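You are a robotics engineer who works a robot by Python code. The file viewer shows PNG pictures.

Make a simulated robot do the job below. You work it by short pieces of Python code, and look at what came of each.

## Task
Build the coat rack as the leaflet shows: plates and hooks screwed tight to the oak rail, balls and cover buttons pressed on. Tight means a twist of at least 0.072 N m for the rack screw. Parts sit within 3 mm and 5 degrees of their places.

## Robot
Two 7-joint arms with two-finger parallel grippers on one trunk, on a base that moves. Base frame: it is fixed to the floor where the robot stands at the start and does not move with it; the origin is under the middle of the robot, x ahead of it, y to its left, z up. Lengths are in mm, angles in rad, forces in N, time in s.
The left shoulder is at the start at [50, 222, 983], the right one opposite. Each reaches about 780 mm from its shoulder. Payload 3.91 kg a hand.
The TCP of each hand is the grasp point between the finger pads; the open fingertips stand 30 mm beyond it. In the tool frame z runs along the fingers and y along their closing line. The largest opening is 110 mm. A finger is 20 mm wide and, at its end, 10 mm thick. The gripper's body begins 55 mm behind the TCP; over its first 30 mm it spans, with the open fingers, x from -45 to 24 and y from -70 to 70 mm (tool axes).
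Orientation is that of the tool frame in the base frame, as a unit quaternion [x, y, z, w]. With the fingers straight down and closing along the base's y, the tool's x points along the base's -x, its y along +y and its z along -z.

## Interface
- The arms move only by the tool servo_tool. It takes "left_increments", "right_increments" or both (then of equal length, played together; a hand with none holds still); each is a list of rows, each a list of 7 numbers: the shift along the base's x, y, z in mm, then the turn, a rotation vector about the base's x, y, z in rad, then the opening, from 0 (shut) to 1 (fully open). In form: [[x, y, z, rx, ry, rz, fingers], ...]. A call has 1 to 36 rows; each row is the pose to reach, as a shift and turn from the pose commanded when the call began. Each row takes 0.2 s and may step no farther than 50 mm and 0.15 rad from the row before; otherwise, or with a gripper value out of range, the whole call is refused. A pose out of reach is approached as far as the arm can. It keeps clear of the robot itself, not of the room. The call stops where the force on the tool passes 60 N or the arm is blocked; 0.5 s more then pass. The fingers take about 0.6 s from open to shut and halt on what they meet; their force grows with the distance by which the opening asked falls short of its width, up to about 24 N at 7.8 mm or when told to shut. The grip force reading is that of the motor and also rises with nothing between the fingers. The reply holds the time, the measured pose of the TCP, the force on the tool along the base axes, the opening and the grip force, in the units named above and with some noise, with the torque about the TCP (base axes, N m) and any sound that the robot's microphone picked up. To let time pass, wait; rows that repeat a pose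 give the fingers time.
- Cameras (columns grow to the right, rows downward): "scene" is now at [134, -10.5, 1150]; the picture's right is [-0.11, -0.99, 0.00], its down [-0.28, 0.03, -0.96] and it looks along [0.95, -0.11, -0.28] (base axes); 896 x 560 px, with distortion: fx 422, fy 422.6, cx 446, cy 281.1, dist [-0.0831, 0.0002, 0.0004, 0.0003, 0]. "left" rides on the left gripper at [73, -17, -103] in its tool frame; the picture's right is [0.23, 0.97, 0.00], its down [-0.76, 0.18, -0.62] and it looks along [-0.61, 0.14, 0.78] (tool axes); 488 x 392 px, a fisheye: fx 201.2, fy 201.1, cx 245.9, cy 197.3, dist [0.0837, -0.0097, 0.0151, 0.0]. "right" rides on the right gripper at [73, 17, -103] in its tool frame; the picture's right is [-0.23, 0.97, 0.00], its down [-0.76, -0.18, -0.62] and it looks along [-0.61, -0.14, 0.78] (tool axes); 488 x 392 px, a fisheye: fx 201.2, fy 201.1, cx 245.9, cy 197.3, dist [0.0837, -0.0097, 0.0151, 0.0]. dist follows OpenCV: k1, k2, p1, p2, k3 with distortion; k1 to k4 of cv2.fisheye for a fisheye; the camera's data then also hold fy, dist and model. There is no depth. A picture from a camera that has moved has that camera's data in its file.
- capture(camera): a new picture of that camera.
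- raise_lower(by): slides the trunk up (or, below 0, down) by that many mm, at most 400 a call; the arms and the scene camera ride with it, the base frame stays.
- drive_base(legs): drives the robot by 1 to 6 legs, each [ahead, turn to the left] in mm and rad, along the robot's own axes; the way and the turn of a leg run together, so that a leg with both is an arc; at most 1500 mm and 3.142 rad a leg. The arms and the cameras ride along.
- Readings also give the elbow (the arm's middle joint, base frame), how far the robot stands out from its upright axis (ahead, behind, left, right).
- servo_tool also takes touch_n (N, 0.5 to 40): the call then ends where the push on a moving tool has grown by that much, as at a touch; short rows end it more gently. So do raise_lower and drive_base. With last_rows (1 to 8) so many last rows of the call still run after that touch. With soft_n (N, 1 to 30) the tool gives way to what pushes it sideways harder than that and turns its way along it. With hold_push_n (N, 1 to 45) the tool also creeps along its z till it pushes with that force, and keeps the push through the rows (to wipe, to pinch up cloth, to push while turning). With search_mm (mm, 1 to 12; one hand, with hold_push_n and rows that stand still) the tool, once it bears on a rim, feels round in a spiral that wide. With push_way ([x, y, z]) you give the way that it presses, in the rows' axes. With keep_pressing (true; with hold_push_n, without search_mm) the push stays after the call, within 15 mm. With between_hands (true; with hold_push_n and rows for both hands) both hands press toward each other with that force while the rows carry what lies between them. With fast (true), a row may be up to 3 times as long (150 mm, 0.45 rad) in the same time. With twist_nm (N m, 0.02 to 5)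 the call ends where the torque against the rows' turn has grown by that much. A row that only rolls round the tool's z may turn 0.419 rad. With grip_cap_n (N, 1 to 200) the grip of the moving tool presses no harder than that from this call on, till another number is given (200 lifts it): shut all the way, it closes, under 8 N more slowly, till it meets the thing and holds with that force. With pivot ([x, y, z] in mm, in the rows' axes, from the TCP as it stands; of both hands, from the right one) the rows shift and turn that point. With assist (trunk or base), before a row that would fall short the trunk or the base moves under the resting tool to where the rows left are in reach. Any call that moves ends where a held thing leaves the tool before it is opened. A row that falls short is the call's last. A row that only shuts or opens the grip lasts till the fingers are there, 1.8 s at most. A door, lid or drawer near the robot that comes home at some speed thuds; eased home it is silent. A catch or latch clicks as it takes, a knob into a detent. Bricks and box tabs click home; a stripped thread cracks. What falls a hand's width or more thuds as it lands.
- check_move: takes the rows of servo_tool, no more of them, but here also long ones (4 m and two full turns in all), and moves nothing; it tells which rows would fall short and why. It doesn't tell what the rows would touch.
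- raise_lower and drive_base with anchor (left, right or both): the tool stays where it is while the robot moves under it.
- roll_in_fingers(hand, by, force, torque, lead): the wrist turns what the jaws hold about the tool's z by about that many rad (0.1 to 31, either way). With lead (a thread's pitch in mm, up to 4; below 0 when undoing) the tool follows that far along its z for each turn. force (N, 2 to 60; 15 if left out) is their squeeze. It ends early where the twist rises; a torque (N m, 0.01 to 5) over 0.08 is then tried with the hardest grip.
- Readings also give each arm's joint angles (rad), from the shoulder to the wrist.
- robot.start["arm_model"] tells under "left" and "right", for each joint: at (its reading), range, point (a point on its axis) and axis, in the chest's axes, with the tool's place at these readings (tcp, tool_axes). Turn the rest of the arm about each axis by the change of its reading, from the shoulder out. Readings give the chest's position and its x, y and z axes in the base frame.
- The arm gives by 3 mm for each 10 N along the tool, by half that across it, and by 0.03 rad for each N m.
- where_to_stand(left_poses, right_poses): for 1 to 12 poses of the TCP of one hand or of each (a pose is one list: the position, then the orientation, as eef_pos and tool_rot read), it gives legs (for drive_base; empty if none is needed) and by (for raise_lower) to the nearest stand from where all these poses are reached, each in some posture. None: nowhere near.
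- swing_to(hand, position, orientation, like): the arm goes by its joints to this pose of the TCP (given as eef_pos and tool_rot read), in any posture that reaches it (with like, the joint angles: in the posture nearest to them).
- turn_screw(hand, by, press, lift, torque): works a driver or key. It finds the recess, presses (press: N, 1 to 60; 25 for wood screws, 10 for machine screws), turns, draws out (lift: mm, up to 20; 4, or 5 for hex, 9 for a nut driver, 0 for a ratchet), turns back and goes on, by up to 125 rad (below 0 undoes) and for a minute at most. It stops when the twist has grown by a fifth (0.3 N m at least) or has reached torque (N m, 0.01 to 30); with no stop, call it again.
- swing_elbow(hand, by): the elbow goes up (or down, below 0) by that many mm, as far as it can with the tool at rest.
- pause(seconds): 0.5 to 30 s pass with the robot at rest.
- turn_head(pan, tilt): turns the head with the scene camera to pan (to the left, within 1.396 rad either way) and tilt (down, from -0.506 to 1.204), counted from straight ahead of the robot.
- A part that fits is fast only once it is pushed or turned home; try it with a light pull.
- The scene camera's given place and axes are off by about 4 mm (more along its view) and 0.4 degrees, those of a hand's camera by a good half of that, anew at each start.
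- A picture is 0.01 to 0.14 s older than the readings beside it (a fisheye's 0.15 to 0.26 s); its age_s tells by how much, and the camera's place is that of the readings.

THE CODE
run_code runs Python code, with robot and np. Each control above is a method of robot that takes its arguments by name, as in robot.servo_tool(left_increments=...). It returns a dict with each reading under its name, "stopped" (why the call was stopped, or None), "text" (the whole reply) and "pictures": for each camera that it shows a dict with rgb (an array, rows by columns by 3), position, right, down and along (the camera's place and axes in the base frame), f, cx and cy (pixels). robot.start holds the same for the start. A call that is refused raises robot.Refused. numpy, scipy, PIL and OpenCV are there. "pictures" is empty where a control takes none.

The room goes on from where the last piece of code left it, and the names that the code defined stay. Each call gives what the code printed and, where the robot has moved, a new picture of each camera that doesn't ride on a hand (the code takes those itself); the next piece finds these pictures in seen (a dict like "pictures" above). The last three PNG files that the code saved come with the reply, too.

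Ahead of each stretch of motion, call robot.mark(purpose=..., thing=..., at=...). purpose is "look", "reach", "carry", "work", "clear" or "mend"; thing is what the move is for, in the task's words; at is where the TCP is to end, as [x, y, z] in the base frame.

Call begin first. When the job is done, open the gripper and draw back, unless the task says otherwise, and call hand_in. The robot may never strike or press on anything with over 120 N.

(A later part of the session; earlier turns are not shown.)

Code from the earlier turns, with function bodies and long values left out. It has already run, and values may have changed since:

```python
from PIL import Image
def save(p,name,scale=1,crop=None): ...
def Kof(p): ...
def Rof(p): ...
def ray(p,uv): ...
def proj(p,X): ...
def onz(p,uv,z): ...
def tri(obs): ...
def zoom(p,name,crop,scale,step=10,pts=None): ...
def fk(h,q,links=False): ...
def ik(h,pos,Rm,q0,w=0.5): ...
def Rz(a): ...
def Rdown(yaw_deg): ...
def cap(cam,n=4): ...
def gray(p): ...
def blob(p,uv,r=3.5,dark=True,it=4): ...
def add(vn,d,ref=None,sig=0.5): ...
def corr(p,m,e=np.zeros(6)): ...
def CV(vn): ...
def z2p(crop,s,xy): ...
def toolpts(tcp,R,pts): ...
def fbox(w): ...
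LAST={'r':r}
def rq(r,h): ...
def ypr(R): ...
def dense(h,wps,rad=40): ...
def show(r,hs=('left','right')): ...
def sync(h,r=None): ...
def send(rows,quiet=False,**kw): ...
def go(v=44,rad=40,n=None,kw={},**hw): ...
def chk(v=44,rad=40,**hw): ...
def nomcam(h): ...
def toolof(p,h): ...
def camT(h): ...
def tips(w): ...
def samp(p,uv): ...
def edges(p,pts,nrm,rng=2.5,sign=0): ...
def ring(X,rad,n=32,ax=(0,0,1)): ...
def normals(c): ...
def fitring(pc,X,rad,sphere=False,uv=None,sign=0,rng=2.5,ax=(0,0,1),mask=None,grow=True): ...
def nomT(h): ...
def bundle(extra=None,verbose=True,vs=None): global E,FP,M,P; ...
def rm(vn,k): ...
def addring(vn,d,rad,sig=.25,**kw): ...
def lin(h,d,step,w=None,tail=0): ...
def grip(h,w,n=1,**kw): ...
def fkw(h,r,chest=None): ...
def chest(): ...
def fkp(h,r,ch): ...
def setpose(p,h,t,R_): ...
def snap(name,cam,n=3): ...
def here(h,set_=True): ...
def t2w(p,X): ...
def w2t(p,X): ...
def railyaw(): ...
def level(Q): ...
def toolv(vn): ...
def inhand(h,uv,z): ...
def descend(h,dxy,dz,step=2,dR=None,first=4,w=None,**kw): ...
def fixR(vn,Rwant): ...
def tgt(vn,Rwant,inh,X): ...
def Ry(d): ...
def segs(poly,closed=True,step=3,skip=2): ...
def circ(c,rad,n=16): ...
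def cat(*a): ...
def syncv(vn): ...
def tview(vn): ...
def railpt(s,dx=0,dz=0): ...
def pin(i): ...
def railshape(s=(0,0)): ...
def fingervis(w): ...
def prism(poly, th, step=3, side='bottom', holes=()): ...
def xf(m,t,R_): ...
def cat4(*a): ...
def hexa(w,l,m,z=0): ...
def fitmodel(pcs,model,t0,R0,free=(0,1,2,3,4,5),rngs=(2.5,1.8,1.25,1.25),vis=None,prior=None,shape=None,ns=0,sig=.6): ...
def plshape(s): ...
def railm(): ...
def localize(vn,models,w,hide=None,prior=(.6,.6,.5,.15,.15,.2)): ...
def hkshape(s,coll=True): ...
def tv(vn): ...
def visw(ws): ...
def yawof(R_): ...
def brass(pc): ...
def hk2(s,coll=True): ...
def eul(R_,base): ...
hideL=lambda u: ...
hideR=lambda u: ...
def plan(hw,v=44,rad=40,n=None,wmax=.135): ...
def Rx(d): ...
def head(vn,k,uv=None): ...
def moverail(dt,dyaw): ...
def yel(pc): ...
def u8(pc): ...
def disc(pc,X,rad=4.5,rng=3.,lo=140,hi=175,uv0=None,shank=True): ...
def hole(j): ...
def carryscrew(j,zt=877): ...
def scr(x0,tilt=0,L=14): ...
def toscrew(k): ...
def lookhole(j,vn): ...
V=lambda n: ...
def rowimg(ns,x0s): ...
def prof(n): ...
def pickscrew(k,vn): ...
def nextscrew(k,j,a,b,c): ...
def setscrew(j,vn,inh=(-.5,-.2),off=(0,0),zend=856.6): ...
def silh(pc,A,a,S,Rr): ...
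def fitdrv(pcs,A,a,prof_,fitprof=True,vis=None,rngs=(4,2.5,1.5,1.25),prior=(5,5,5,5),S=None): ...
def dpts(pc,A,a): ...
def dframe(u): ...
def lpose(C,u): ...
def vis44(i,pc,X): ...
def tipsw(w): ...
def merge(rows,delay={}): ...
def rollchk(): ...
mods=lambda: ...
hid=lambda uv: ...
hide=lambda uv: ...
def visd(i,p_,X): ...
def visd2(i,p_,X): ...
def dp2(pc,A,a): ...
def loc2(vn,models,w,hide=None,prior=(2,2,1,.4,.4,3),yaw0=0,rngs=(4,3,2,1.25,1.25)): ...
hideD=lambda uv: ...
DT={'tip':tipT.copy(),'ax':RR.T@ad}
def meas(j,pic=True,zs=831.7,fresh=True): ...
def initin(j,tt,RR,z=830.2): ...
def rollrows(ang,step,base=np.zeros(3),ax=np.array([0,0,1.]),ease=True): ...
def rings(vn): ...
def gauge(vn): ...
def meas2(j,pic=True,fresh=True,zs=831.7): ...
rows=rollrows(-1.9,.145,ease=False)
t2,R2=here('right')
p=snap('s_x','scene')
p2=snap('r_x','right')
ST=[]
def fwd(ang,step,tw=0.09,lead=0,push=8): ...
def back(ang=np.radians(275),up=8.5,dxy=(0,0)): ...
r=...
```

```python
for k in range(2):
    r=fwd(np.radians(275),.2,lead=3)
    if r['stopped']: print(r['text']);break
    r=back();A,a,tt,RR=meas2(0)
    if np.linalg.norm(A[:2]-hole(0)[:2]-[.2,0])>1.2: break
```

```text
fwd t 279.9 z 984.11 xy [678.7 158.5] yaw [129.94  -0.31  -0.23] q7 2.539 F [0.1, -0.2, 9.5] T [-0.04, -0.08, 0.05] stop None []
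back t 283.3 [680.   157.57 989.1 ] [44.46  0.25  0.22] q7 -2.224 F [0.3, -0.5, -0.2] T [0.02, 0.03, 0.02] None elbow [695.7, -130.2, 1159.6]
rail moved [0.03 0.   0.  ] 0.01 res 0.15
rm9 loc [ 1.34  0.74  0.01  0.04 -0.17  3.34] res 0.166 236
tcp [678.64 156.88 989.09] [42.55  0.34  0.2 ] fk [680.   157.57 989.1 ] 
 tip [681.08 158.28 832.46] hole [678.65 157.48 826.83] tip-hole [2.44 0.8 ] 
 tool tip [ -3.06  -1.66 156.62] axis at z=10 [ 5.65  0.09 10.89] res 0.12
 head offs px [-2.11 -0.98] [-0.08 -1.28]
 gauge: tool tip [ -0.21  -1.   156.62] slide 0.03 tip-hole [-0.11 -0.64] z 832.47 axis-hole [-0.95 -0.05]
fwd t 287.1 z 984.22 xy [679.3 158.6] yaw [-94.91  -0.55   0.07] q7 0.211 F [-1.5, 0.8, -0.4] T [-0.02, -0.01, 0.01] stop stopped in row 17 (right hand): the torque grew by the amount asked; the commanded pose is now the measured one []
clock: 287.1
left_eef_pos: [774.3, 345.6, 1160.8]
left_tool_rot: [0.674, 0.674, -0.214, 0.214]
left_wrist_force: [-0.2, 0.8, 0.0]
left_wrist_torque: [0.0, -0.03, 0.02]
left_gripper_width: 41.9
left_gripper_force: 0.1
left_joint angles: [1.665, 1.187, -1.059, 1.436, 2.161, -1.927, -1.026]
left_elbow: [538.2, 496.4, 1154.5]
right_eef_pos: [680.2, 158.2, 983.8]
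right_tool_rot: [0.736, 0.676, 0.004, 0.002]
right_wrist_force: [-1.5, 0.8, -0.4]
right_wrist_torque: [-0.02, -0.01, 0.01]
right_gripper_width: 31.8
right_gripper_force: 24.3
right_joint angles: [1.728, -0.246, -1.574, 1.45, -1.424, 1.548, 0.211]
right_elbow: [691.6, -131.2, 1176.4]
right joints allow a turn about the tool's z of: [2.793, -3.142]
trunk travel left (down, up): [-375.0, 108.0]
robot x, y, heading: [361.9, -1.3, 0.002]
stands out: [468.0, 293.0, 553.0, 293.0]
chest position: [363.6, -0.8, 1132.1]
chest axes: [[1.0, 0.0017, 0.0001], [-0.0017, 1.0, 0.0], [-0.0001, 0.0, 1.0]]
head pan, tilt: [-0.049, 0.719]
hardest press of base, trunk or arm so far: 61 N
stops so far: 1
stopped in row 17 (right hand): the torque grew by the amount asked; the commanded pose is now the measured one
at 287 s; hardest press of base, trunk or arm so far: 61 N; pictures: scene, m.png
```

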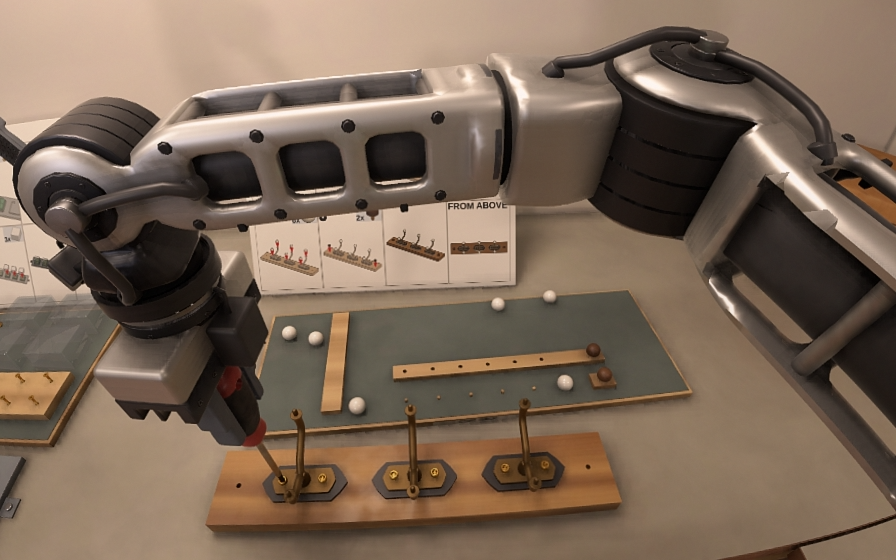

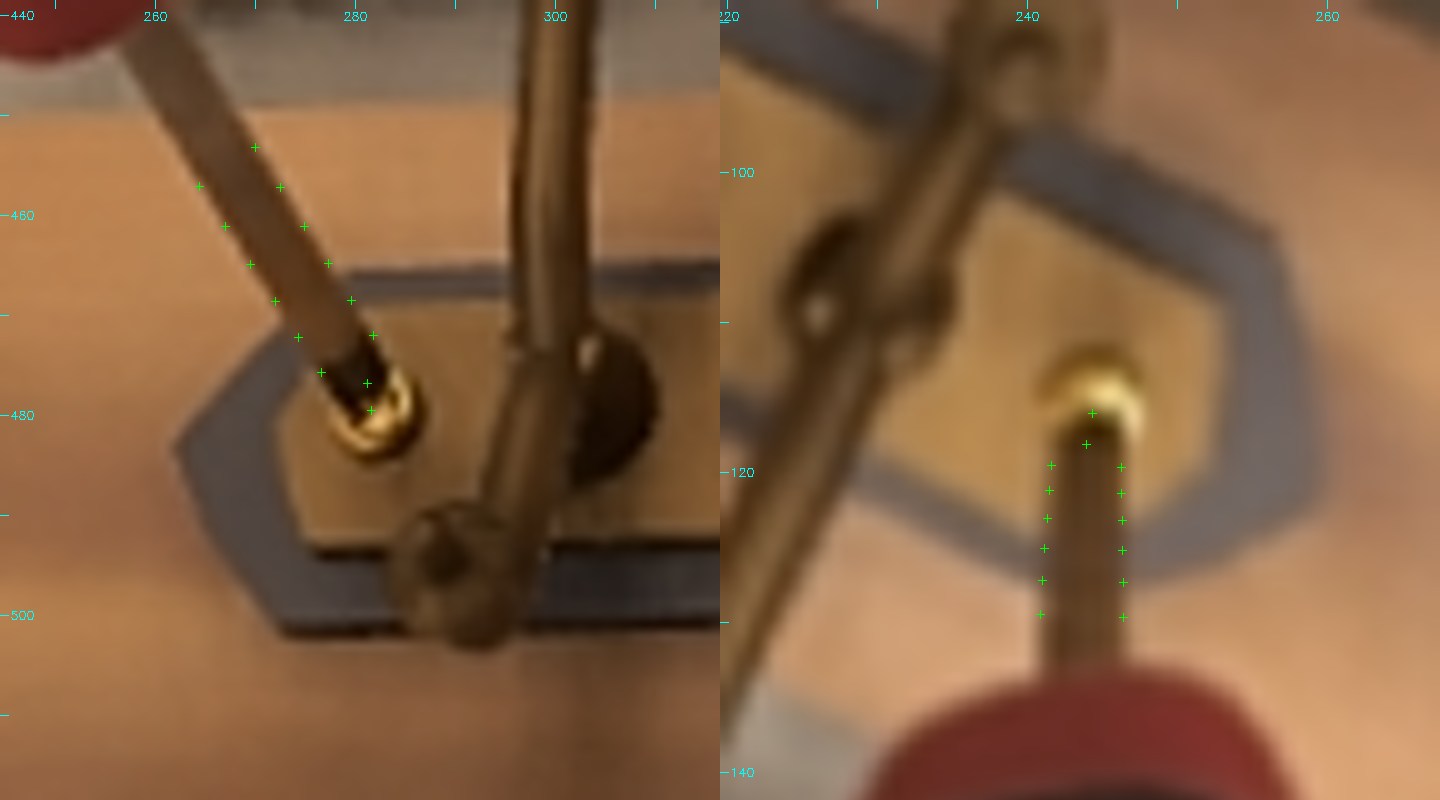

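```python
q0=LAST['r']['right_joint angles'][6]
r=fwd(0.8,.05,tw=0.11,lead=2,push=9)
print(r['right_joint angles'][6]-q0)
p=snap('s_x','scene');print(gauge(( snap('r_x','right') and 'r_x')))
zoom(p,'m.png',(255,455,345,505),12);
```

```text
fwd t 288.8 z 984.08 xy [679.2 158.6] yaw [-103.39   -0.7     0.09] q7 0.36 F [-0.3, 0.1, -0.6] T [0.0, 0.01, 0.01] stop stopped in row 7 (right hand): the torque grew by the amount asked; the commanded pose is now the measured one []
0.149
(np.float64(0.5045823768091156), np.float64(-0.053435274647284974))
at 289 s; hardest press of base, trunk or arm so far: 61 N; pictures: scene, m.png
```

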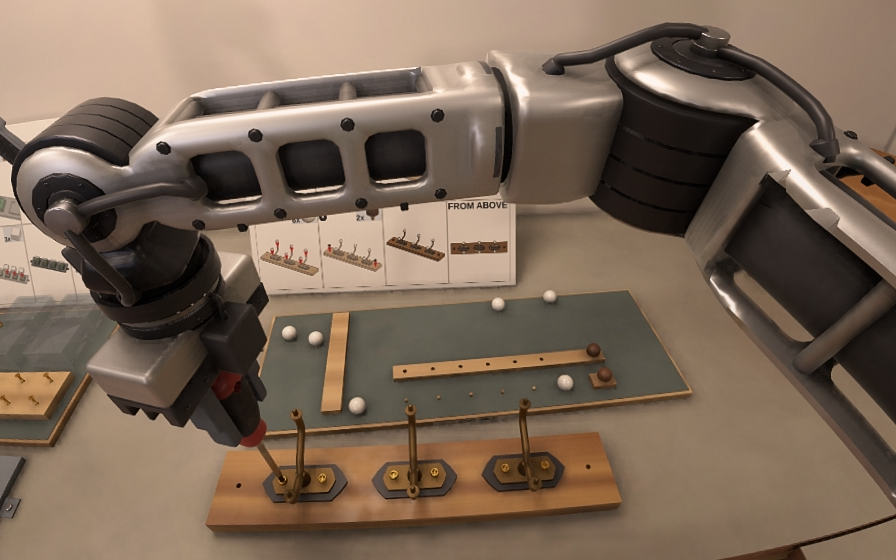

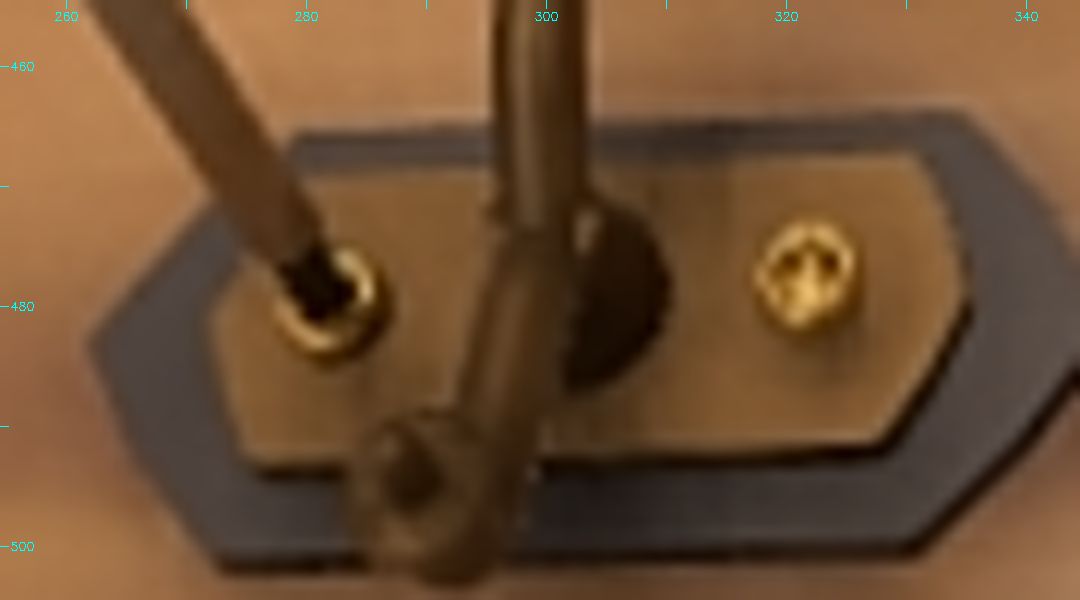

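```python
FKOFF=np.array([1.1,0.4,0])   # FK minus picture-based TCP, right hand
def toscr(j,yaw,hop=872):
    t,R=here('right');y0=ypr(R)[0];q7=LAST['r']['right_joint angles'][6]
    dy=(yaw-y0)%360
    if dy<np.degrees(q7+2.8)-180: dy+=360
    if dy>np.degrees(q7+2.8)+180: dy-=360
    Rn=Rdown(yaw);tp=np.r_[DT['tip'][:2]*.5,156.7];T=np.r_[hole(j)[:2]+[.2,0],836.3]-Rn@tp+FKOFF
    zt=hop+156.7;robot.mark(purpose='reach',thing='rack screw',at=[float(x) for x in T])
    w=[(t+[0,0,7],R,0),(np.r_[t[:2],zt],Rdown(y0+dy*.33),0),(np.r_[T[:2],zt],Rdown(y0+dy*.72),0),(T+[0,0,5],Rn,0),(T,Rn,0)]
    rows=plan({'right':w},v=16,rad=10,wmax=.33);rows['right']=np.vstack([rows['right'],rows['right'][-1:]])
    print(len(rows['right']),'rows, roll',round(dy))
    return send(rows,fast=True)
r=toscr(1,72)
A,a,tt,RR=meas2(1)
```

```text
14 rows, roll 175
t 291.7 stopped: None
  right pos [681.1, 115.4, 991.6] cmd [680.2 115.9 993. ] ypr [72.18 -0.03  0.16] F [-0.5, 0.2, -0.9] T [0.0, 0.0, 0.0] w 31.8 g 23.7 q [1.62, -0.1, -1.46, 1.62, -1.52, 1.68, -2.67]
  > right joints allow a turn about the tool's z of: [6.109, -0.349]
  > hardest press of base, trunk or arm so far: 61 N
  > stops so far: 1
rail moved [-0.03  0.03  0.  ] 0.01 res 0.16
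rm10 loc [ 0.51 -0.28 -0.65  0.02 -0.09 -0.21] res 0.186 193
tcp [679.89 115.43 992.85] [72.32  0.08  0.07] fk [680.41 115.15 992.2 ] 
 tip [679.57 114.4  836.2 ] hole [679.41 115.52 826.83] tip-hole [ 0.16 -1.12] 
 tool tip [  1.2   -0.27 156.65] axis at z=10 [ 3.31  0.19 10.67] res 0.21
 head offs px [-0.22  1.59] [ 1.08 -0.99]
 gauge: tool tip [  0.07  -0.53 156.65] slide 0.03 tip-hole [ 0.75 -0.12] z 836.2 axis-hole [0.27 0.11]
at 292 s; hardest press of base, trunk or arm so far: 61 N; pictures: scene, m.png
```

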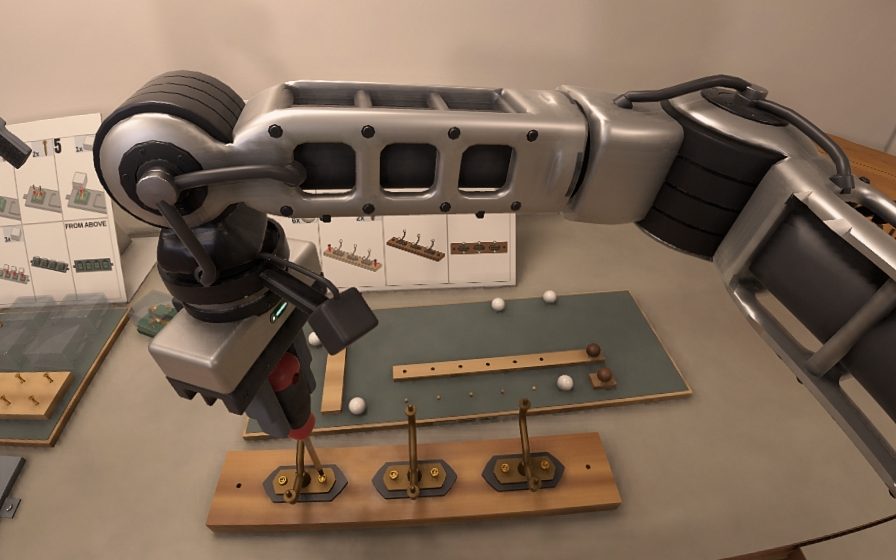

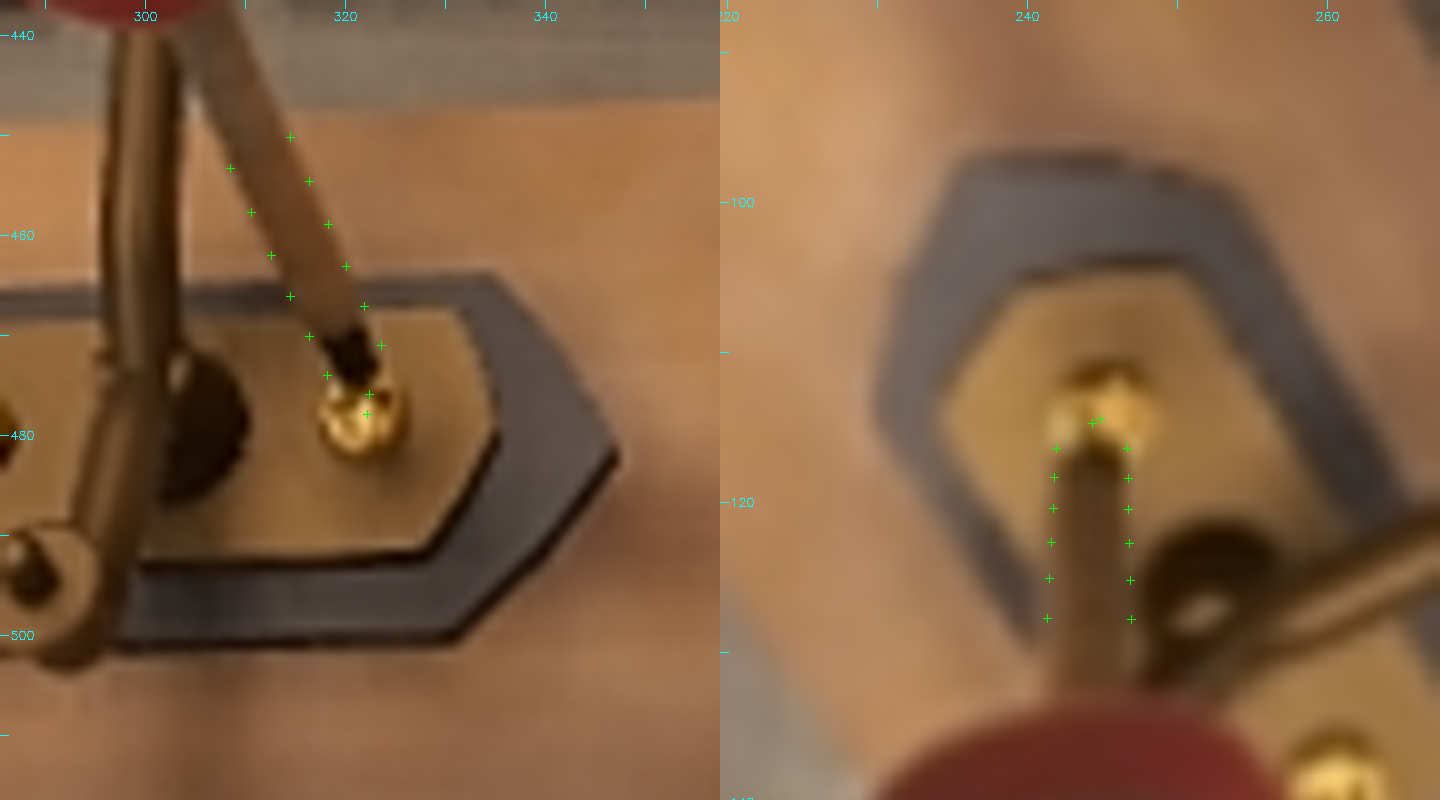

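```python
import io,contextlib
def qmeas(j,zs=831.7):
    f=io.StringIO()
    with contextlib.redirect_stdout(f): A,a,tt,RR=meas2(j,zs=zs)
    L=f.getvalue().split('\n');print('   ',L[0],'|',L[1].split('res')[-1],'|',L[-2]);return A,a,tt,RR
def fwd(ang,step,tw=0.09,lead=0,push=8,dxy=(0,0)):
    b=np.r_[dxy,0.];rows=[np.r_[b,0,0,0,0]]*lead+rollrows(-ang,step,b,ease=False)
    q0=LAST['r']['right_joint angles'][6];y0=ypr(here('right')[1])[0]
    r=send({'right':np.array(rows)},quiet=True,hold_push_n=push,twist_nm=tw)
    t2,R2=here('right');dq=r['right_joint angles'][6]-q0;dy=np.radians((y0-ypr(R2)[0]-np.degrees(dq)+180)%360-180)+dq
    TURN[0]+=dy
    print('fwd t',r['clock'],'turned',round(dy,2),'sum',round(TURN[0],2),'z',round(t2[2],2),'xy',t2[:2].round(1),'q7',r['right_joint angles'][6],'F',r['right_wrist_force'],'T',r['right_wrist_torque'],'stop',r['stopped'] and r['stopped'][:70],[l for l in r['text'].split('\n') if 'sound' in l or 'heard' in l or 'crack' in l])
    return r
TURN=[0.]
def drive(j,A,steps=(.36,.36,.36,.2,.2,.2),first=5.4):
    TURN[0]=0;robot.mark(purpose='work',thing='rack screw',at=[float(hole(j)[0]),float(hole(j)[1]),984.])
    for k,st in enumerate(steps):
        e=hole(j)[:2]+[.25,0]-A[:2]
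        if np.linalg.norm(e)>1.6: print('tip off',e);return None
        d=e*(.8 if k==0 else .5) if np.linalg.norm(e)>.4 else np.zeros(2)
        r=fwd(first if k==0 else np.radians(275),st,lead=3,dxy=d)
        if r['stopped']: return r
        if here('right')[0][2]<983.: print('too deep');return None
        f=io.StringIO()
        with contextlib.redirect_stdout(f): r=back()
        if r['stopped']: print(f.getvalue());return None
        A,a,tt,RR=qmeas(j)
r=drive(1,A)
```

```text
fwd t 296.0 turned 5.4 sum 5.4 z 986.71 xy [680.4 115.3] q7 2.714 F [-0.4, -0.4, 6.4] T [-0.08, 0.06, -0.03] stop None []
    rail moved [-0.04  0.01  0.  ] 0.01 res 0.15 |  0.143 289 |  gauge: tool tip [ -0.28  -1.14 156.55] slide 0.04 tip-hole [ 1.44 -0.6 ] z 834.91 axis-hole [0.56 0.16]
fwd t 303.3 turned 4.8 sum 10.2 z 985.65 xy [679.7 116.3] q7 2.714 F [-0.9, -0.1, 8.0] T [-0.18, 0.05, 0.02] stop None []
    rail moved [0.01 0.11 0.  ] 0.01 res 0.16 |  0.154 285 |  gauge: tool tip [ -0.11  -0.84 156.49] slide 0.1 tip-hole [ 0.06 -0.02] z 834.85 axis-hole [-0.54  0.58]
fwd t 310.5 turned 4.8 sum 15.0 z 985.28 xy [679.6 115.9] q7 2.716 F [-1.1, -0.5, 6.9] T [-0.2, 0.07, 0.05] stop None []
    rail moved [-0.03 -0.02  0.  ] -0.01 res 0.16 |  0.151 285 |  gauge: tool tip [  0.13  -0.9  156.45] slide 0.08 tip-hole [ 0.14 -0.56] z 833.97 axis-hole [-0.29  0.24]
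fwd t 319.8 turned 4.8 sum 19.8 z 984.31 xy [679.7 116.4] q7 2.714 F [0.6, -0.6, 6.9] T [-0.18, 0.09, 0.0] stop None []
    rail moved [0.   0.02 0.  ] 0.0 res 0.16 |  0.141 285 |  gauge: tool tip [  0.13  -0.7  156.44] slide 0.14 tip-hole [ 0.28 -0.37] z 833.29 axis-hole [-0.03  0.26]
fwd t 329.1 turned 4.8 sum 24.6 z 983.33 xy [680.1 115.7] q7 2.712 F [-0.5, -0.8, 7.1] T [-0.19, -0.04, -0.01] stop None []
    rail moved [-0.01  0.    0.  ] -0.0 res 0.15 |  0.15 287 |  gauge: tool tip [  0.08  -0.67 156.43] slide 0.12 tip-hole [ 0.01 -0.19] z 832.64 axis-hole [-0.32  0.4 ]
fwd t 336.5 turned 2.66 sum 27.25 z 983.68 xy [680.3 117.1] q7 0.583 F [-0.5, -0.2, -0.7] T [0.01, -0.07, 0.02] stop stopped in row 18 (right hand): the torque grew by the amount asked; t []
at 336 s; hardest press of base, trunk or arm so far: 61 N; pictures: scene, m.png
```

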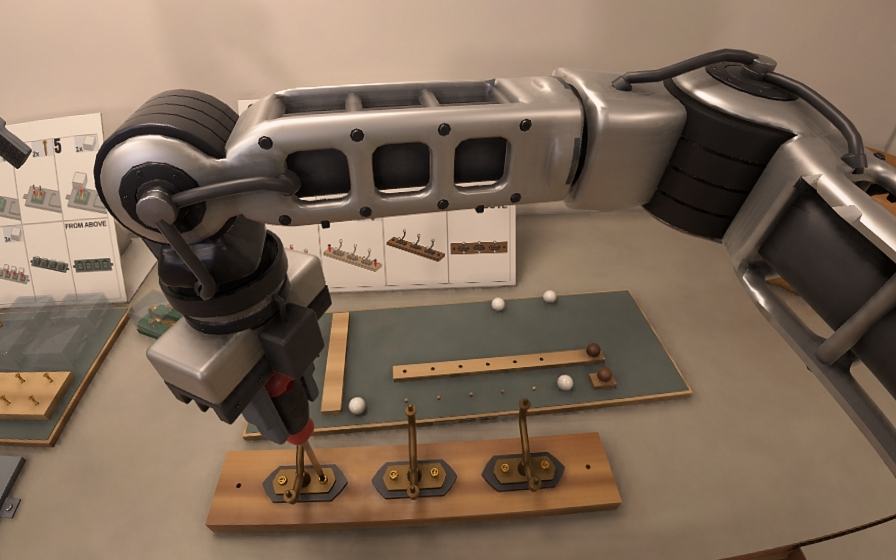

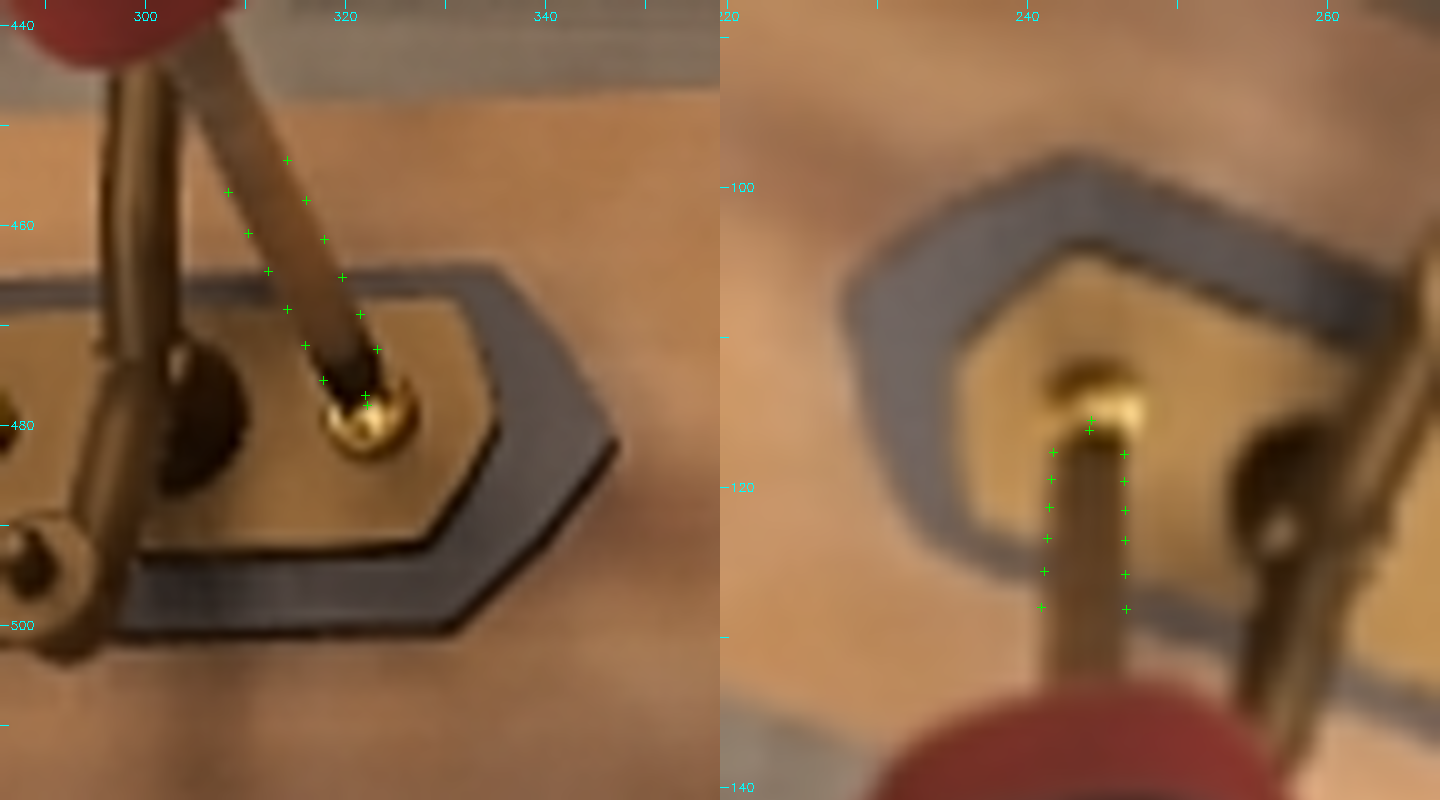

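```python
def finish():
    r=fwd(0.8,.05,tw=0.11,lead=2,push=9);return r
r=finish()
if r['stopped'] and 'torque' in r['stopped']:
    r=toscr(2,72,hop=850);A,a,tt,RR=meas2(2)
```

```text
fwd t 338.2 turned 0.13 sum 27.38 z 983.39 xy [680. 117.] q7 0.716 F [0.2, -0.6, 1.6] T [-0.02, 0.01, -0.02] stop stopped in row 6 (right hand): the torque grew by the amount asked; th []
15 rows, roll 194
t 341.3 stopped: None
  right pos [681.8, 43.7, 992.2] cmd [680.8  43.2 993. ] ypr [72.18 -0.07 -0.09] F [0.1, -0.2, -1.0] T [0.0, 0.05, -0.03] w 31.8 g 24.5 q [1.58, 0.13, -1.41, 1.87, -1.52, 1.72, -2.66]
  > right joints allow a turn about the tool's z of: [6.283, -0.349]
  > hardest press of base, trunk or arm so far: 61 N
  > stops so far: 1
rail moved [-0.03 -0.03  0.  ] -0.01 res 0.15
rm16 loc [ 1.03 -0.03 -0.72 -0.   -0.15 -0.18] res 0.163 208
tcp [680.54  43.53 993.62] [72.29 -0.03 -0.2 ] fk [681.57  43.5  992.89] 
 tip [681.54  42.82 837.2 ] hole [679.78  42.67 826.83] tip-hole [1.76 0.15] 
 tool tip [ -0.13  -0.92 156.42] axis at z=10 [ 3.3   0.07 10.47] res 0.15
 head offs px [0.48 0.61] [-1.62  0.65]
 gauge: tool tip [ -0.03  -0.9  156.42] slide 0.21 tip-hole [1.71 0.07] z 837.2 axis-hole [0.85 0.31]
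at 341 s; hardest press of base, trunk or arm so far: 61 N; pictures: scene, m.png
```

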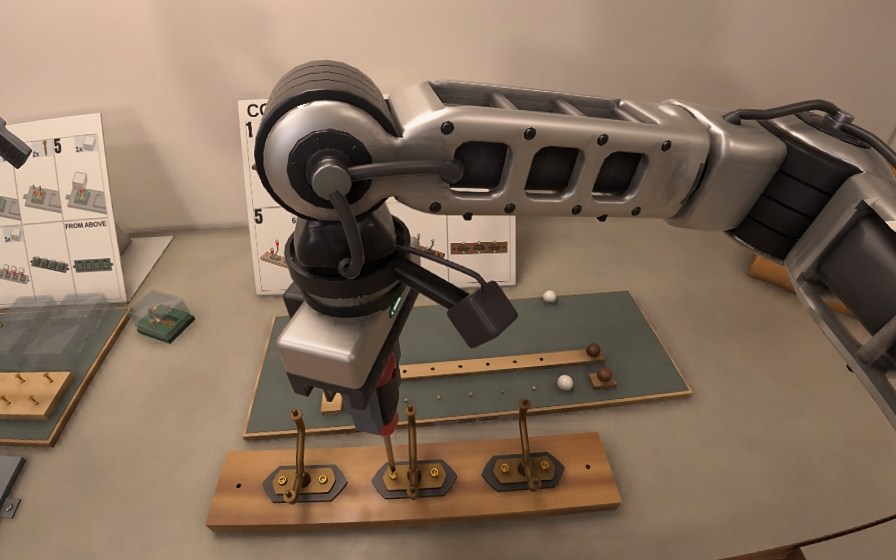

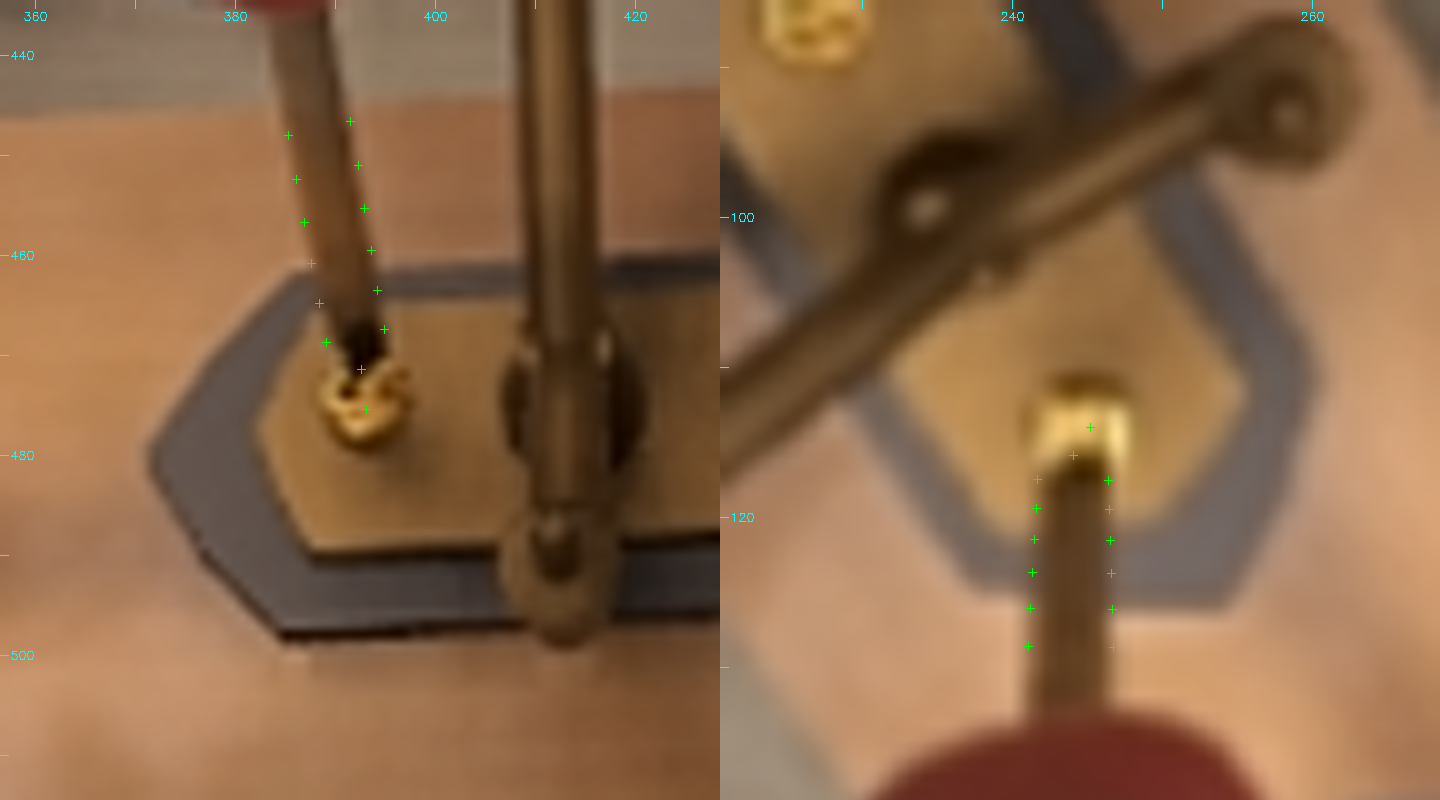

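```python
STP=(.4,.4,.4,.4,.25,.2,.2)
r=drive(2,A,steps=STP,first=5.45)
```

```text
fwd t 345.4 turned 5.44 sum 5.44 z 986.07 xy [680.1  43.8] q7 2.786 F [0.1, 0.0, 4.9] T [-0.07, -0.02, 0.0] stop None []
    rail moved [-0.   -0.01  0.  ] 0.0 res 0.15 |  0.136 299 |  gauge: tool tip [  0.2   -0.74 156.41] slide 0.31 tip-hole [-0.12 -0.97] z 836.46 axis-hole [-0.38 -0.25]
fwd t 352.9 turned 4.8 sum 10.24 z 985.26 xy [680.2  43.9] q7 2.796 F [-0.2, -1.3, 6.8] T [-0.16, 0.03, -0.01] stop None []
    rail moved [0.02 0.05 0.  ] 0.01 res 0.15 |  0.139 301 |  gauge: tool tip [  0.42  -0.58 156.4 ] slide 0.17 tip-hole [ 0.15 -0.56] z 834.63 axis-hole [0.2  0.16]
fwd t 360.0 turned 4.8 sum 15.04 z 984.48 xy [679.7  43.2] q7 2.8 F [-0.7, -0.6, 5.9] T [-0.11, 0.02, -0.02] stop None []
    rail moved [-0.03  0.05  0.  ] 0.0 res 0.14 |  0.136 298 |  gauge: tool tip [  0.44  -0.63 156.42] slide 0.29 tip-hole [-0.45 -0.05] z 834.18 axis-hole [-0.44  0.72]
fwd t 367.3 turned 4.8 sum 19.84 z 984.7 xy [679.9  43.8] q7 2.798 F [0.4, -0.9, 6.6] T [-0.22, -0.05, -0.02] stop None []
    rail moved [-0.02  0.05  0.  ] -0.0 res 0.15 |  0.131 301 |  gauge: tool tip [  0.16  -0.43 156.39] slide 0.29 tip-hole [0.06 0.15] z 833.99 axis-hole [-0.04  0.6 ]
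fwd t 375.7 turned 4.8 sum 24.63 z 983.42 xy [679.7  43.8] q7 2.798 F [0.1, -1.0, 6.8] T [-0.13, -0.04, -0.03] stop None []
    rail moved [-0.01  0.01  0.  ] 0.0 res 0.14 |  0.144 298 |  gauge: tool tip [  0.5   -0.51 156.37] slide 0.41 tip-hole [-0.38 -0.71] z 833.04 axis-hole [-0.26 -0.01]
fwd t 382.9 turned 2.27 sum 26.9 z 983.17 xy [680.7  43.8] q7 0.269 F [0.3, 0.2, 0.6] T [0.0, -0.03, -0.03] stop stopped in row 16 (right hand): the torque grew by the amount asked; t []
at 383 s; hardest press of base, trunk or arm so far: 61 N; pictures: scene, m.png
```

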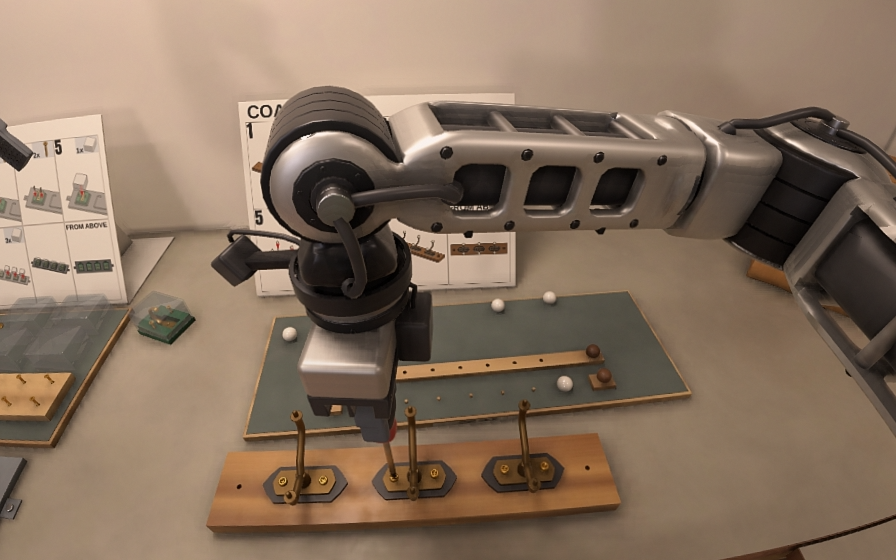

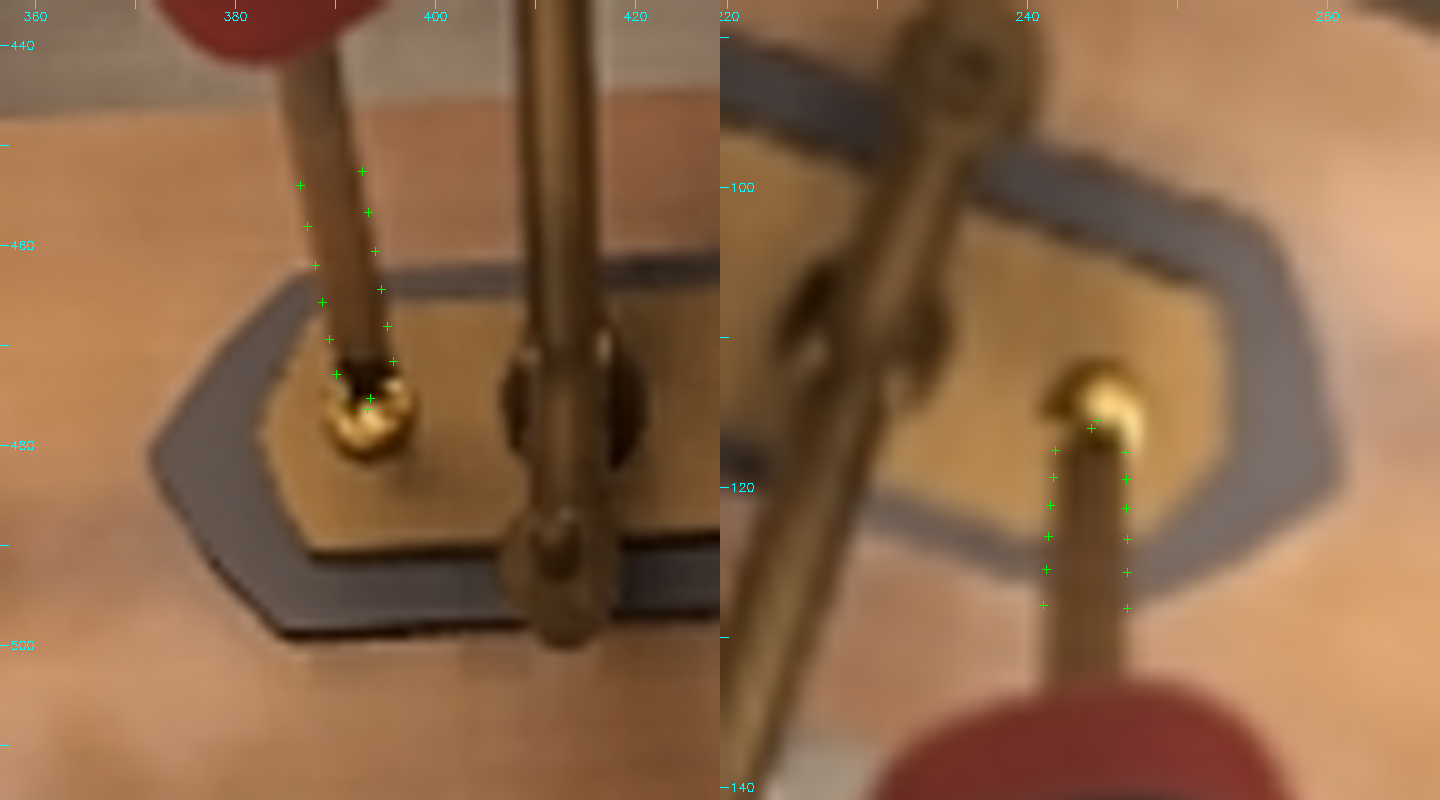

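```python
r=finish()
FKOFF=np.array([0.5,0.3,-0.5])
if r['stopped'] and 'torque' in r['stopped']:
    r=toscr(3,72);A,a,tt,RR=meas2(3)
```

```text
fwd t 384.6 turned 0.14 sum 27.04 z 983.12 xy [681.6  43.8] q7 0.405 F [0.3, 0.1, 0.5] T [0.0, -0.03, -0.01] stop stopped in row 7 (right hand): the torque grew by the amount asked; th []
14 rows, roll 175
t 387.5 stopped: None
  right pos [681.5, 1.6, 992.6] cmd [680.9   1.4 992.5] ypr [72.18  0.09 -0.07] F [0.6, 0.2, -1.3] T [0.02, 0.0, 0.01] w 31.8 g 23.6 q [1.6, 0.27, -1.43, 1.99, -1.48, 1.7, -2.68]
  > right joints allow a turn about the tool's z of: [5.76, -0.175]
  > hardest press of base, trunk or arm so far: 61 N
  > stops so far: 1
rail moved [-0.01 -0.03  0.  ] -0.01 res 0.15
rm22 loc [ 0.37  0.59 -0.49  0.1  -0.07 -0.44] res 0.133 208
tcp [680.78   1.71 993.43] [72.41  0.19 -0.16] fk [681.15   2.29 992.93] 
 tip [680.78   1.34 837.07] hole [680.33   0.8  826.83] tip-hole [0.46 0.54] 
 tool tip [ -0.23  -0.48 156.36] axis at z=10 [ 2.93  0.13 10.4 ] res 0.23
 head offs px [-1.43 -2.91] [-0.38 -0.84]
 gauge: tool tip [ -0.92  -0.64 156.36] slide 0.56 tip-hole [0.82 1.15] z 837.06 axis-hole [-0.07  0.47]
at 388 s; hardest press of base, trunk or arm so far: 61 N; pictures: scene, m.png
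```

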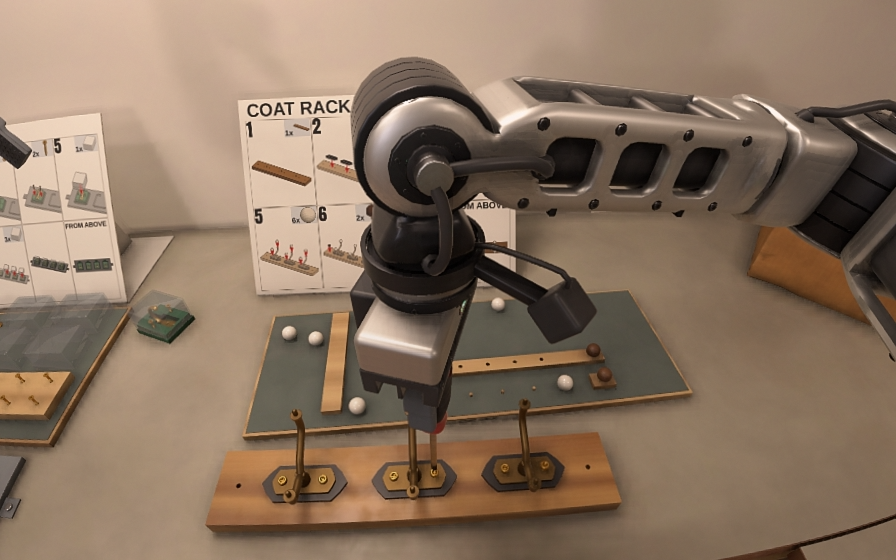

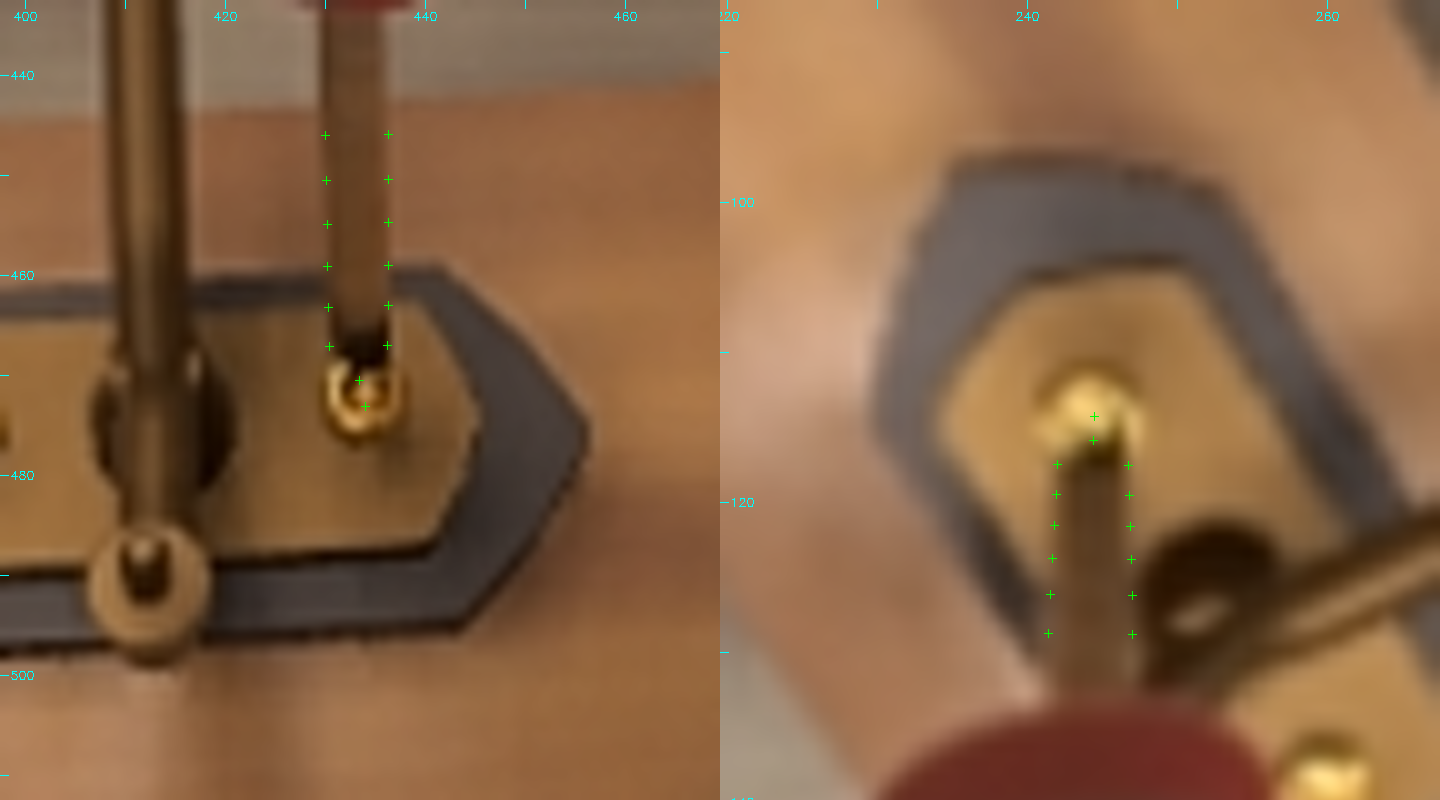

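```python
def drive(j,A,steps=(.4,.4,.4,.4,.33,.15,.15),first=5.45):
    TURN[0]=0;robot.mark(purpose='work',thing='rack screw',at=[float(hole(j)[0]),float(hole(j)[1]),983.])
    for k,st in enumerate(steps):
        e=hole(j)[:2]+[.2,0]-A[:2]
        if np.linalg.norm(e)>1.8: print('tip off',e);return None
        d=e*(.8 if k==0 else .5) if np.linalg.norm(e)>.4 else np.zeros(2)
        r=fwd(first if k==0 else np.radians(275),st,lead=3,dxy=d)
        if r['stopped']: return r
        if here('right')[0][2]<982.: print('too deep');return None
        f=io.StringIO()
        with contextlib.redirect_stdout(f): r=back()
        if r['stopped']: print(f.getvalue());return None
        A,a,tt,RR=qmeas(j)
r=drive(3,np.r_[hole(3)[:2]+[.55,.7],837])
```

```text
fwd t 391.7 turned 5.45 sum 5.45 z 985.92 xy [680.4   1.1] q7 2.765 F [0.5, -0.4, 6.8] T [-0.04, -0.09, 0.02] stop None []
    rail moved [-0.02  0.02  0.  ] -0.0 res 0.15 |  0.127 296 |  gauge: tool tip [ -0.06  -0.58 156.36] slide 0.39 tip-hole [-0.42  0.17] z 835.33 axis-hole [-0.8   0.61]
fwd t 398.9 turned 4.8 sum 10.25 z 985.29 xy [681.1   1. ] q7 2.772 F [-0.3, -0.1, 7.5] T [-0.08, 0.05, 0.03] stop None []
    rail moved [-0.01 -0.03  0.  ] 0.02 res 0.15 |  0.14 296 |  gauge: tool tip [  0.18  -0.54 156.34] slide 0.48 tip-hole [ 0.76 -0.53] z 835.0 axis-hole [0.6  0.02]
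fwd t 406.1 turned 4.8 sum 15.05 z 984.63 xy [681.1   2. ] q7 2.77 F [-0.7, -0.2, 7.6] T [-0.08, 0.01, 0.0] stop None []
    rail moved [0.02 0.07 0.  ] -0.0 res 0.15 |  0.128 296 |  gauge: tool tip [  0.12  -0.63 156.34] slide 0.46 tip-hole [ 0.17 -0.43] z 834.92 axis-hole [-0.09  0.15]
fwd t 413.4 turned 4.8 sum 19.85 z 984.43 xy [680.6   1.3] q7 2.773 F [0.1, -0.1, 7.4] T [-0.02, 0.04, 0.0] stop None []
    rail moved [-0.02 -0.03  0.  ] -0.01 res 0.14 |  0.137 296 |  gauge: tool tip [  0.14  -0.57 156.33] slide 0.41 tip-hole [ 0.29 -0.38] z 833.45 axis-hole [0.08 0.17]
fwd t 420.9 turned 4.81 sum 24.66 z 983.6 xy [680.9   0.9] q7 2.78 F [0.2, -0.4, 7.3] T [-0.03, 0.0, -0.02] stop None []
    rail moved [ 0.03 -0.    0.  ] -0.0 res 0.16 |  0.128 299 |  gauge: tool tip [  0.08  -0.54 156.31] slide 0.54 tip-hole [ 0.4  -0.23] z 833.56 axis-hole [0.18 0.27]
fwd t 428.7 turned 2.34 sum 26.99 z 983.44 xy [682.1   1.4] q7 0.309 F [-0.2, 0.2, 0.6] T [-0.03, -0.04, -0.02] stop stopped in row 20 (right hand): the torque grew by the amount asked; t []
at 429 s; hardest press of base, trunk or arm so far: 61 N; pictures: scene, m.png
```

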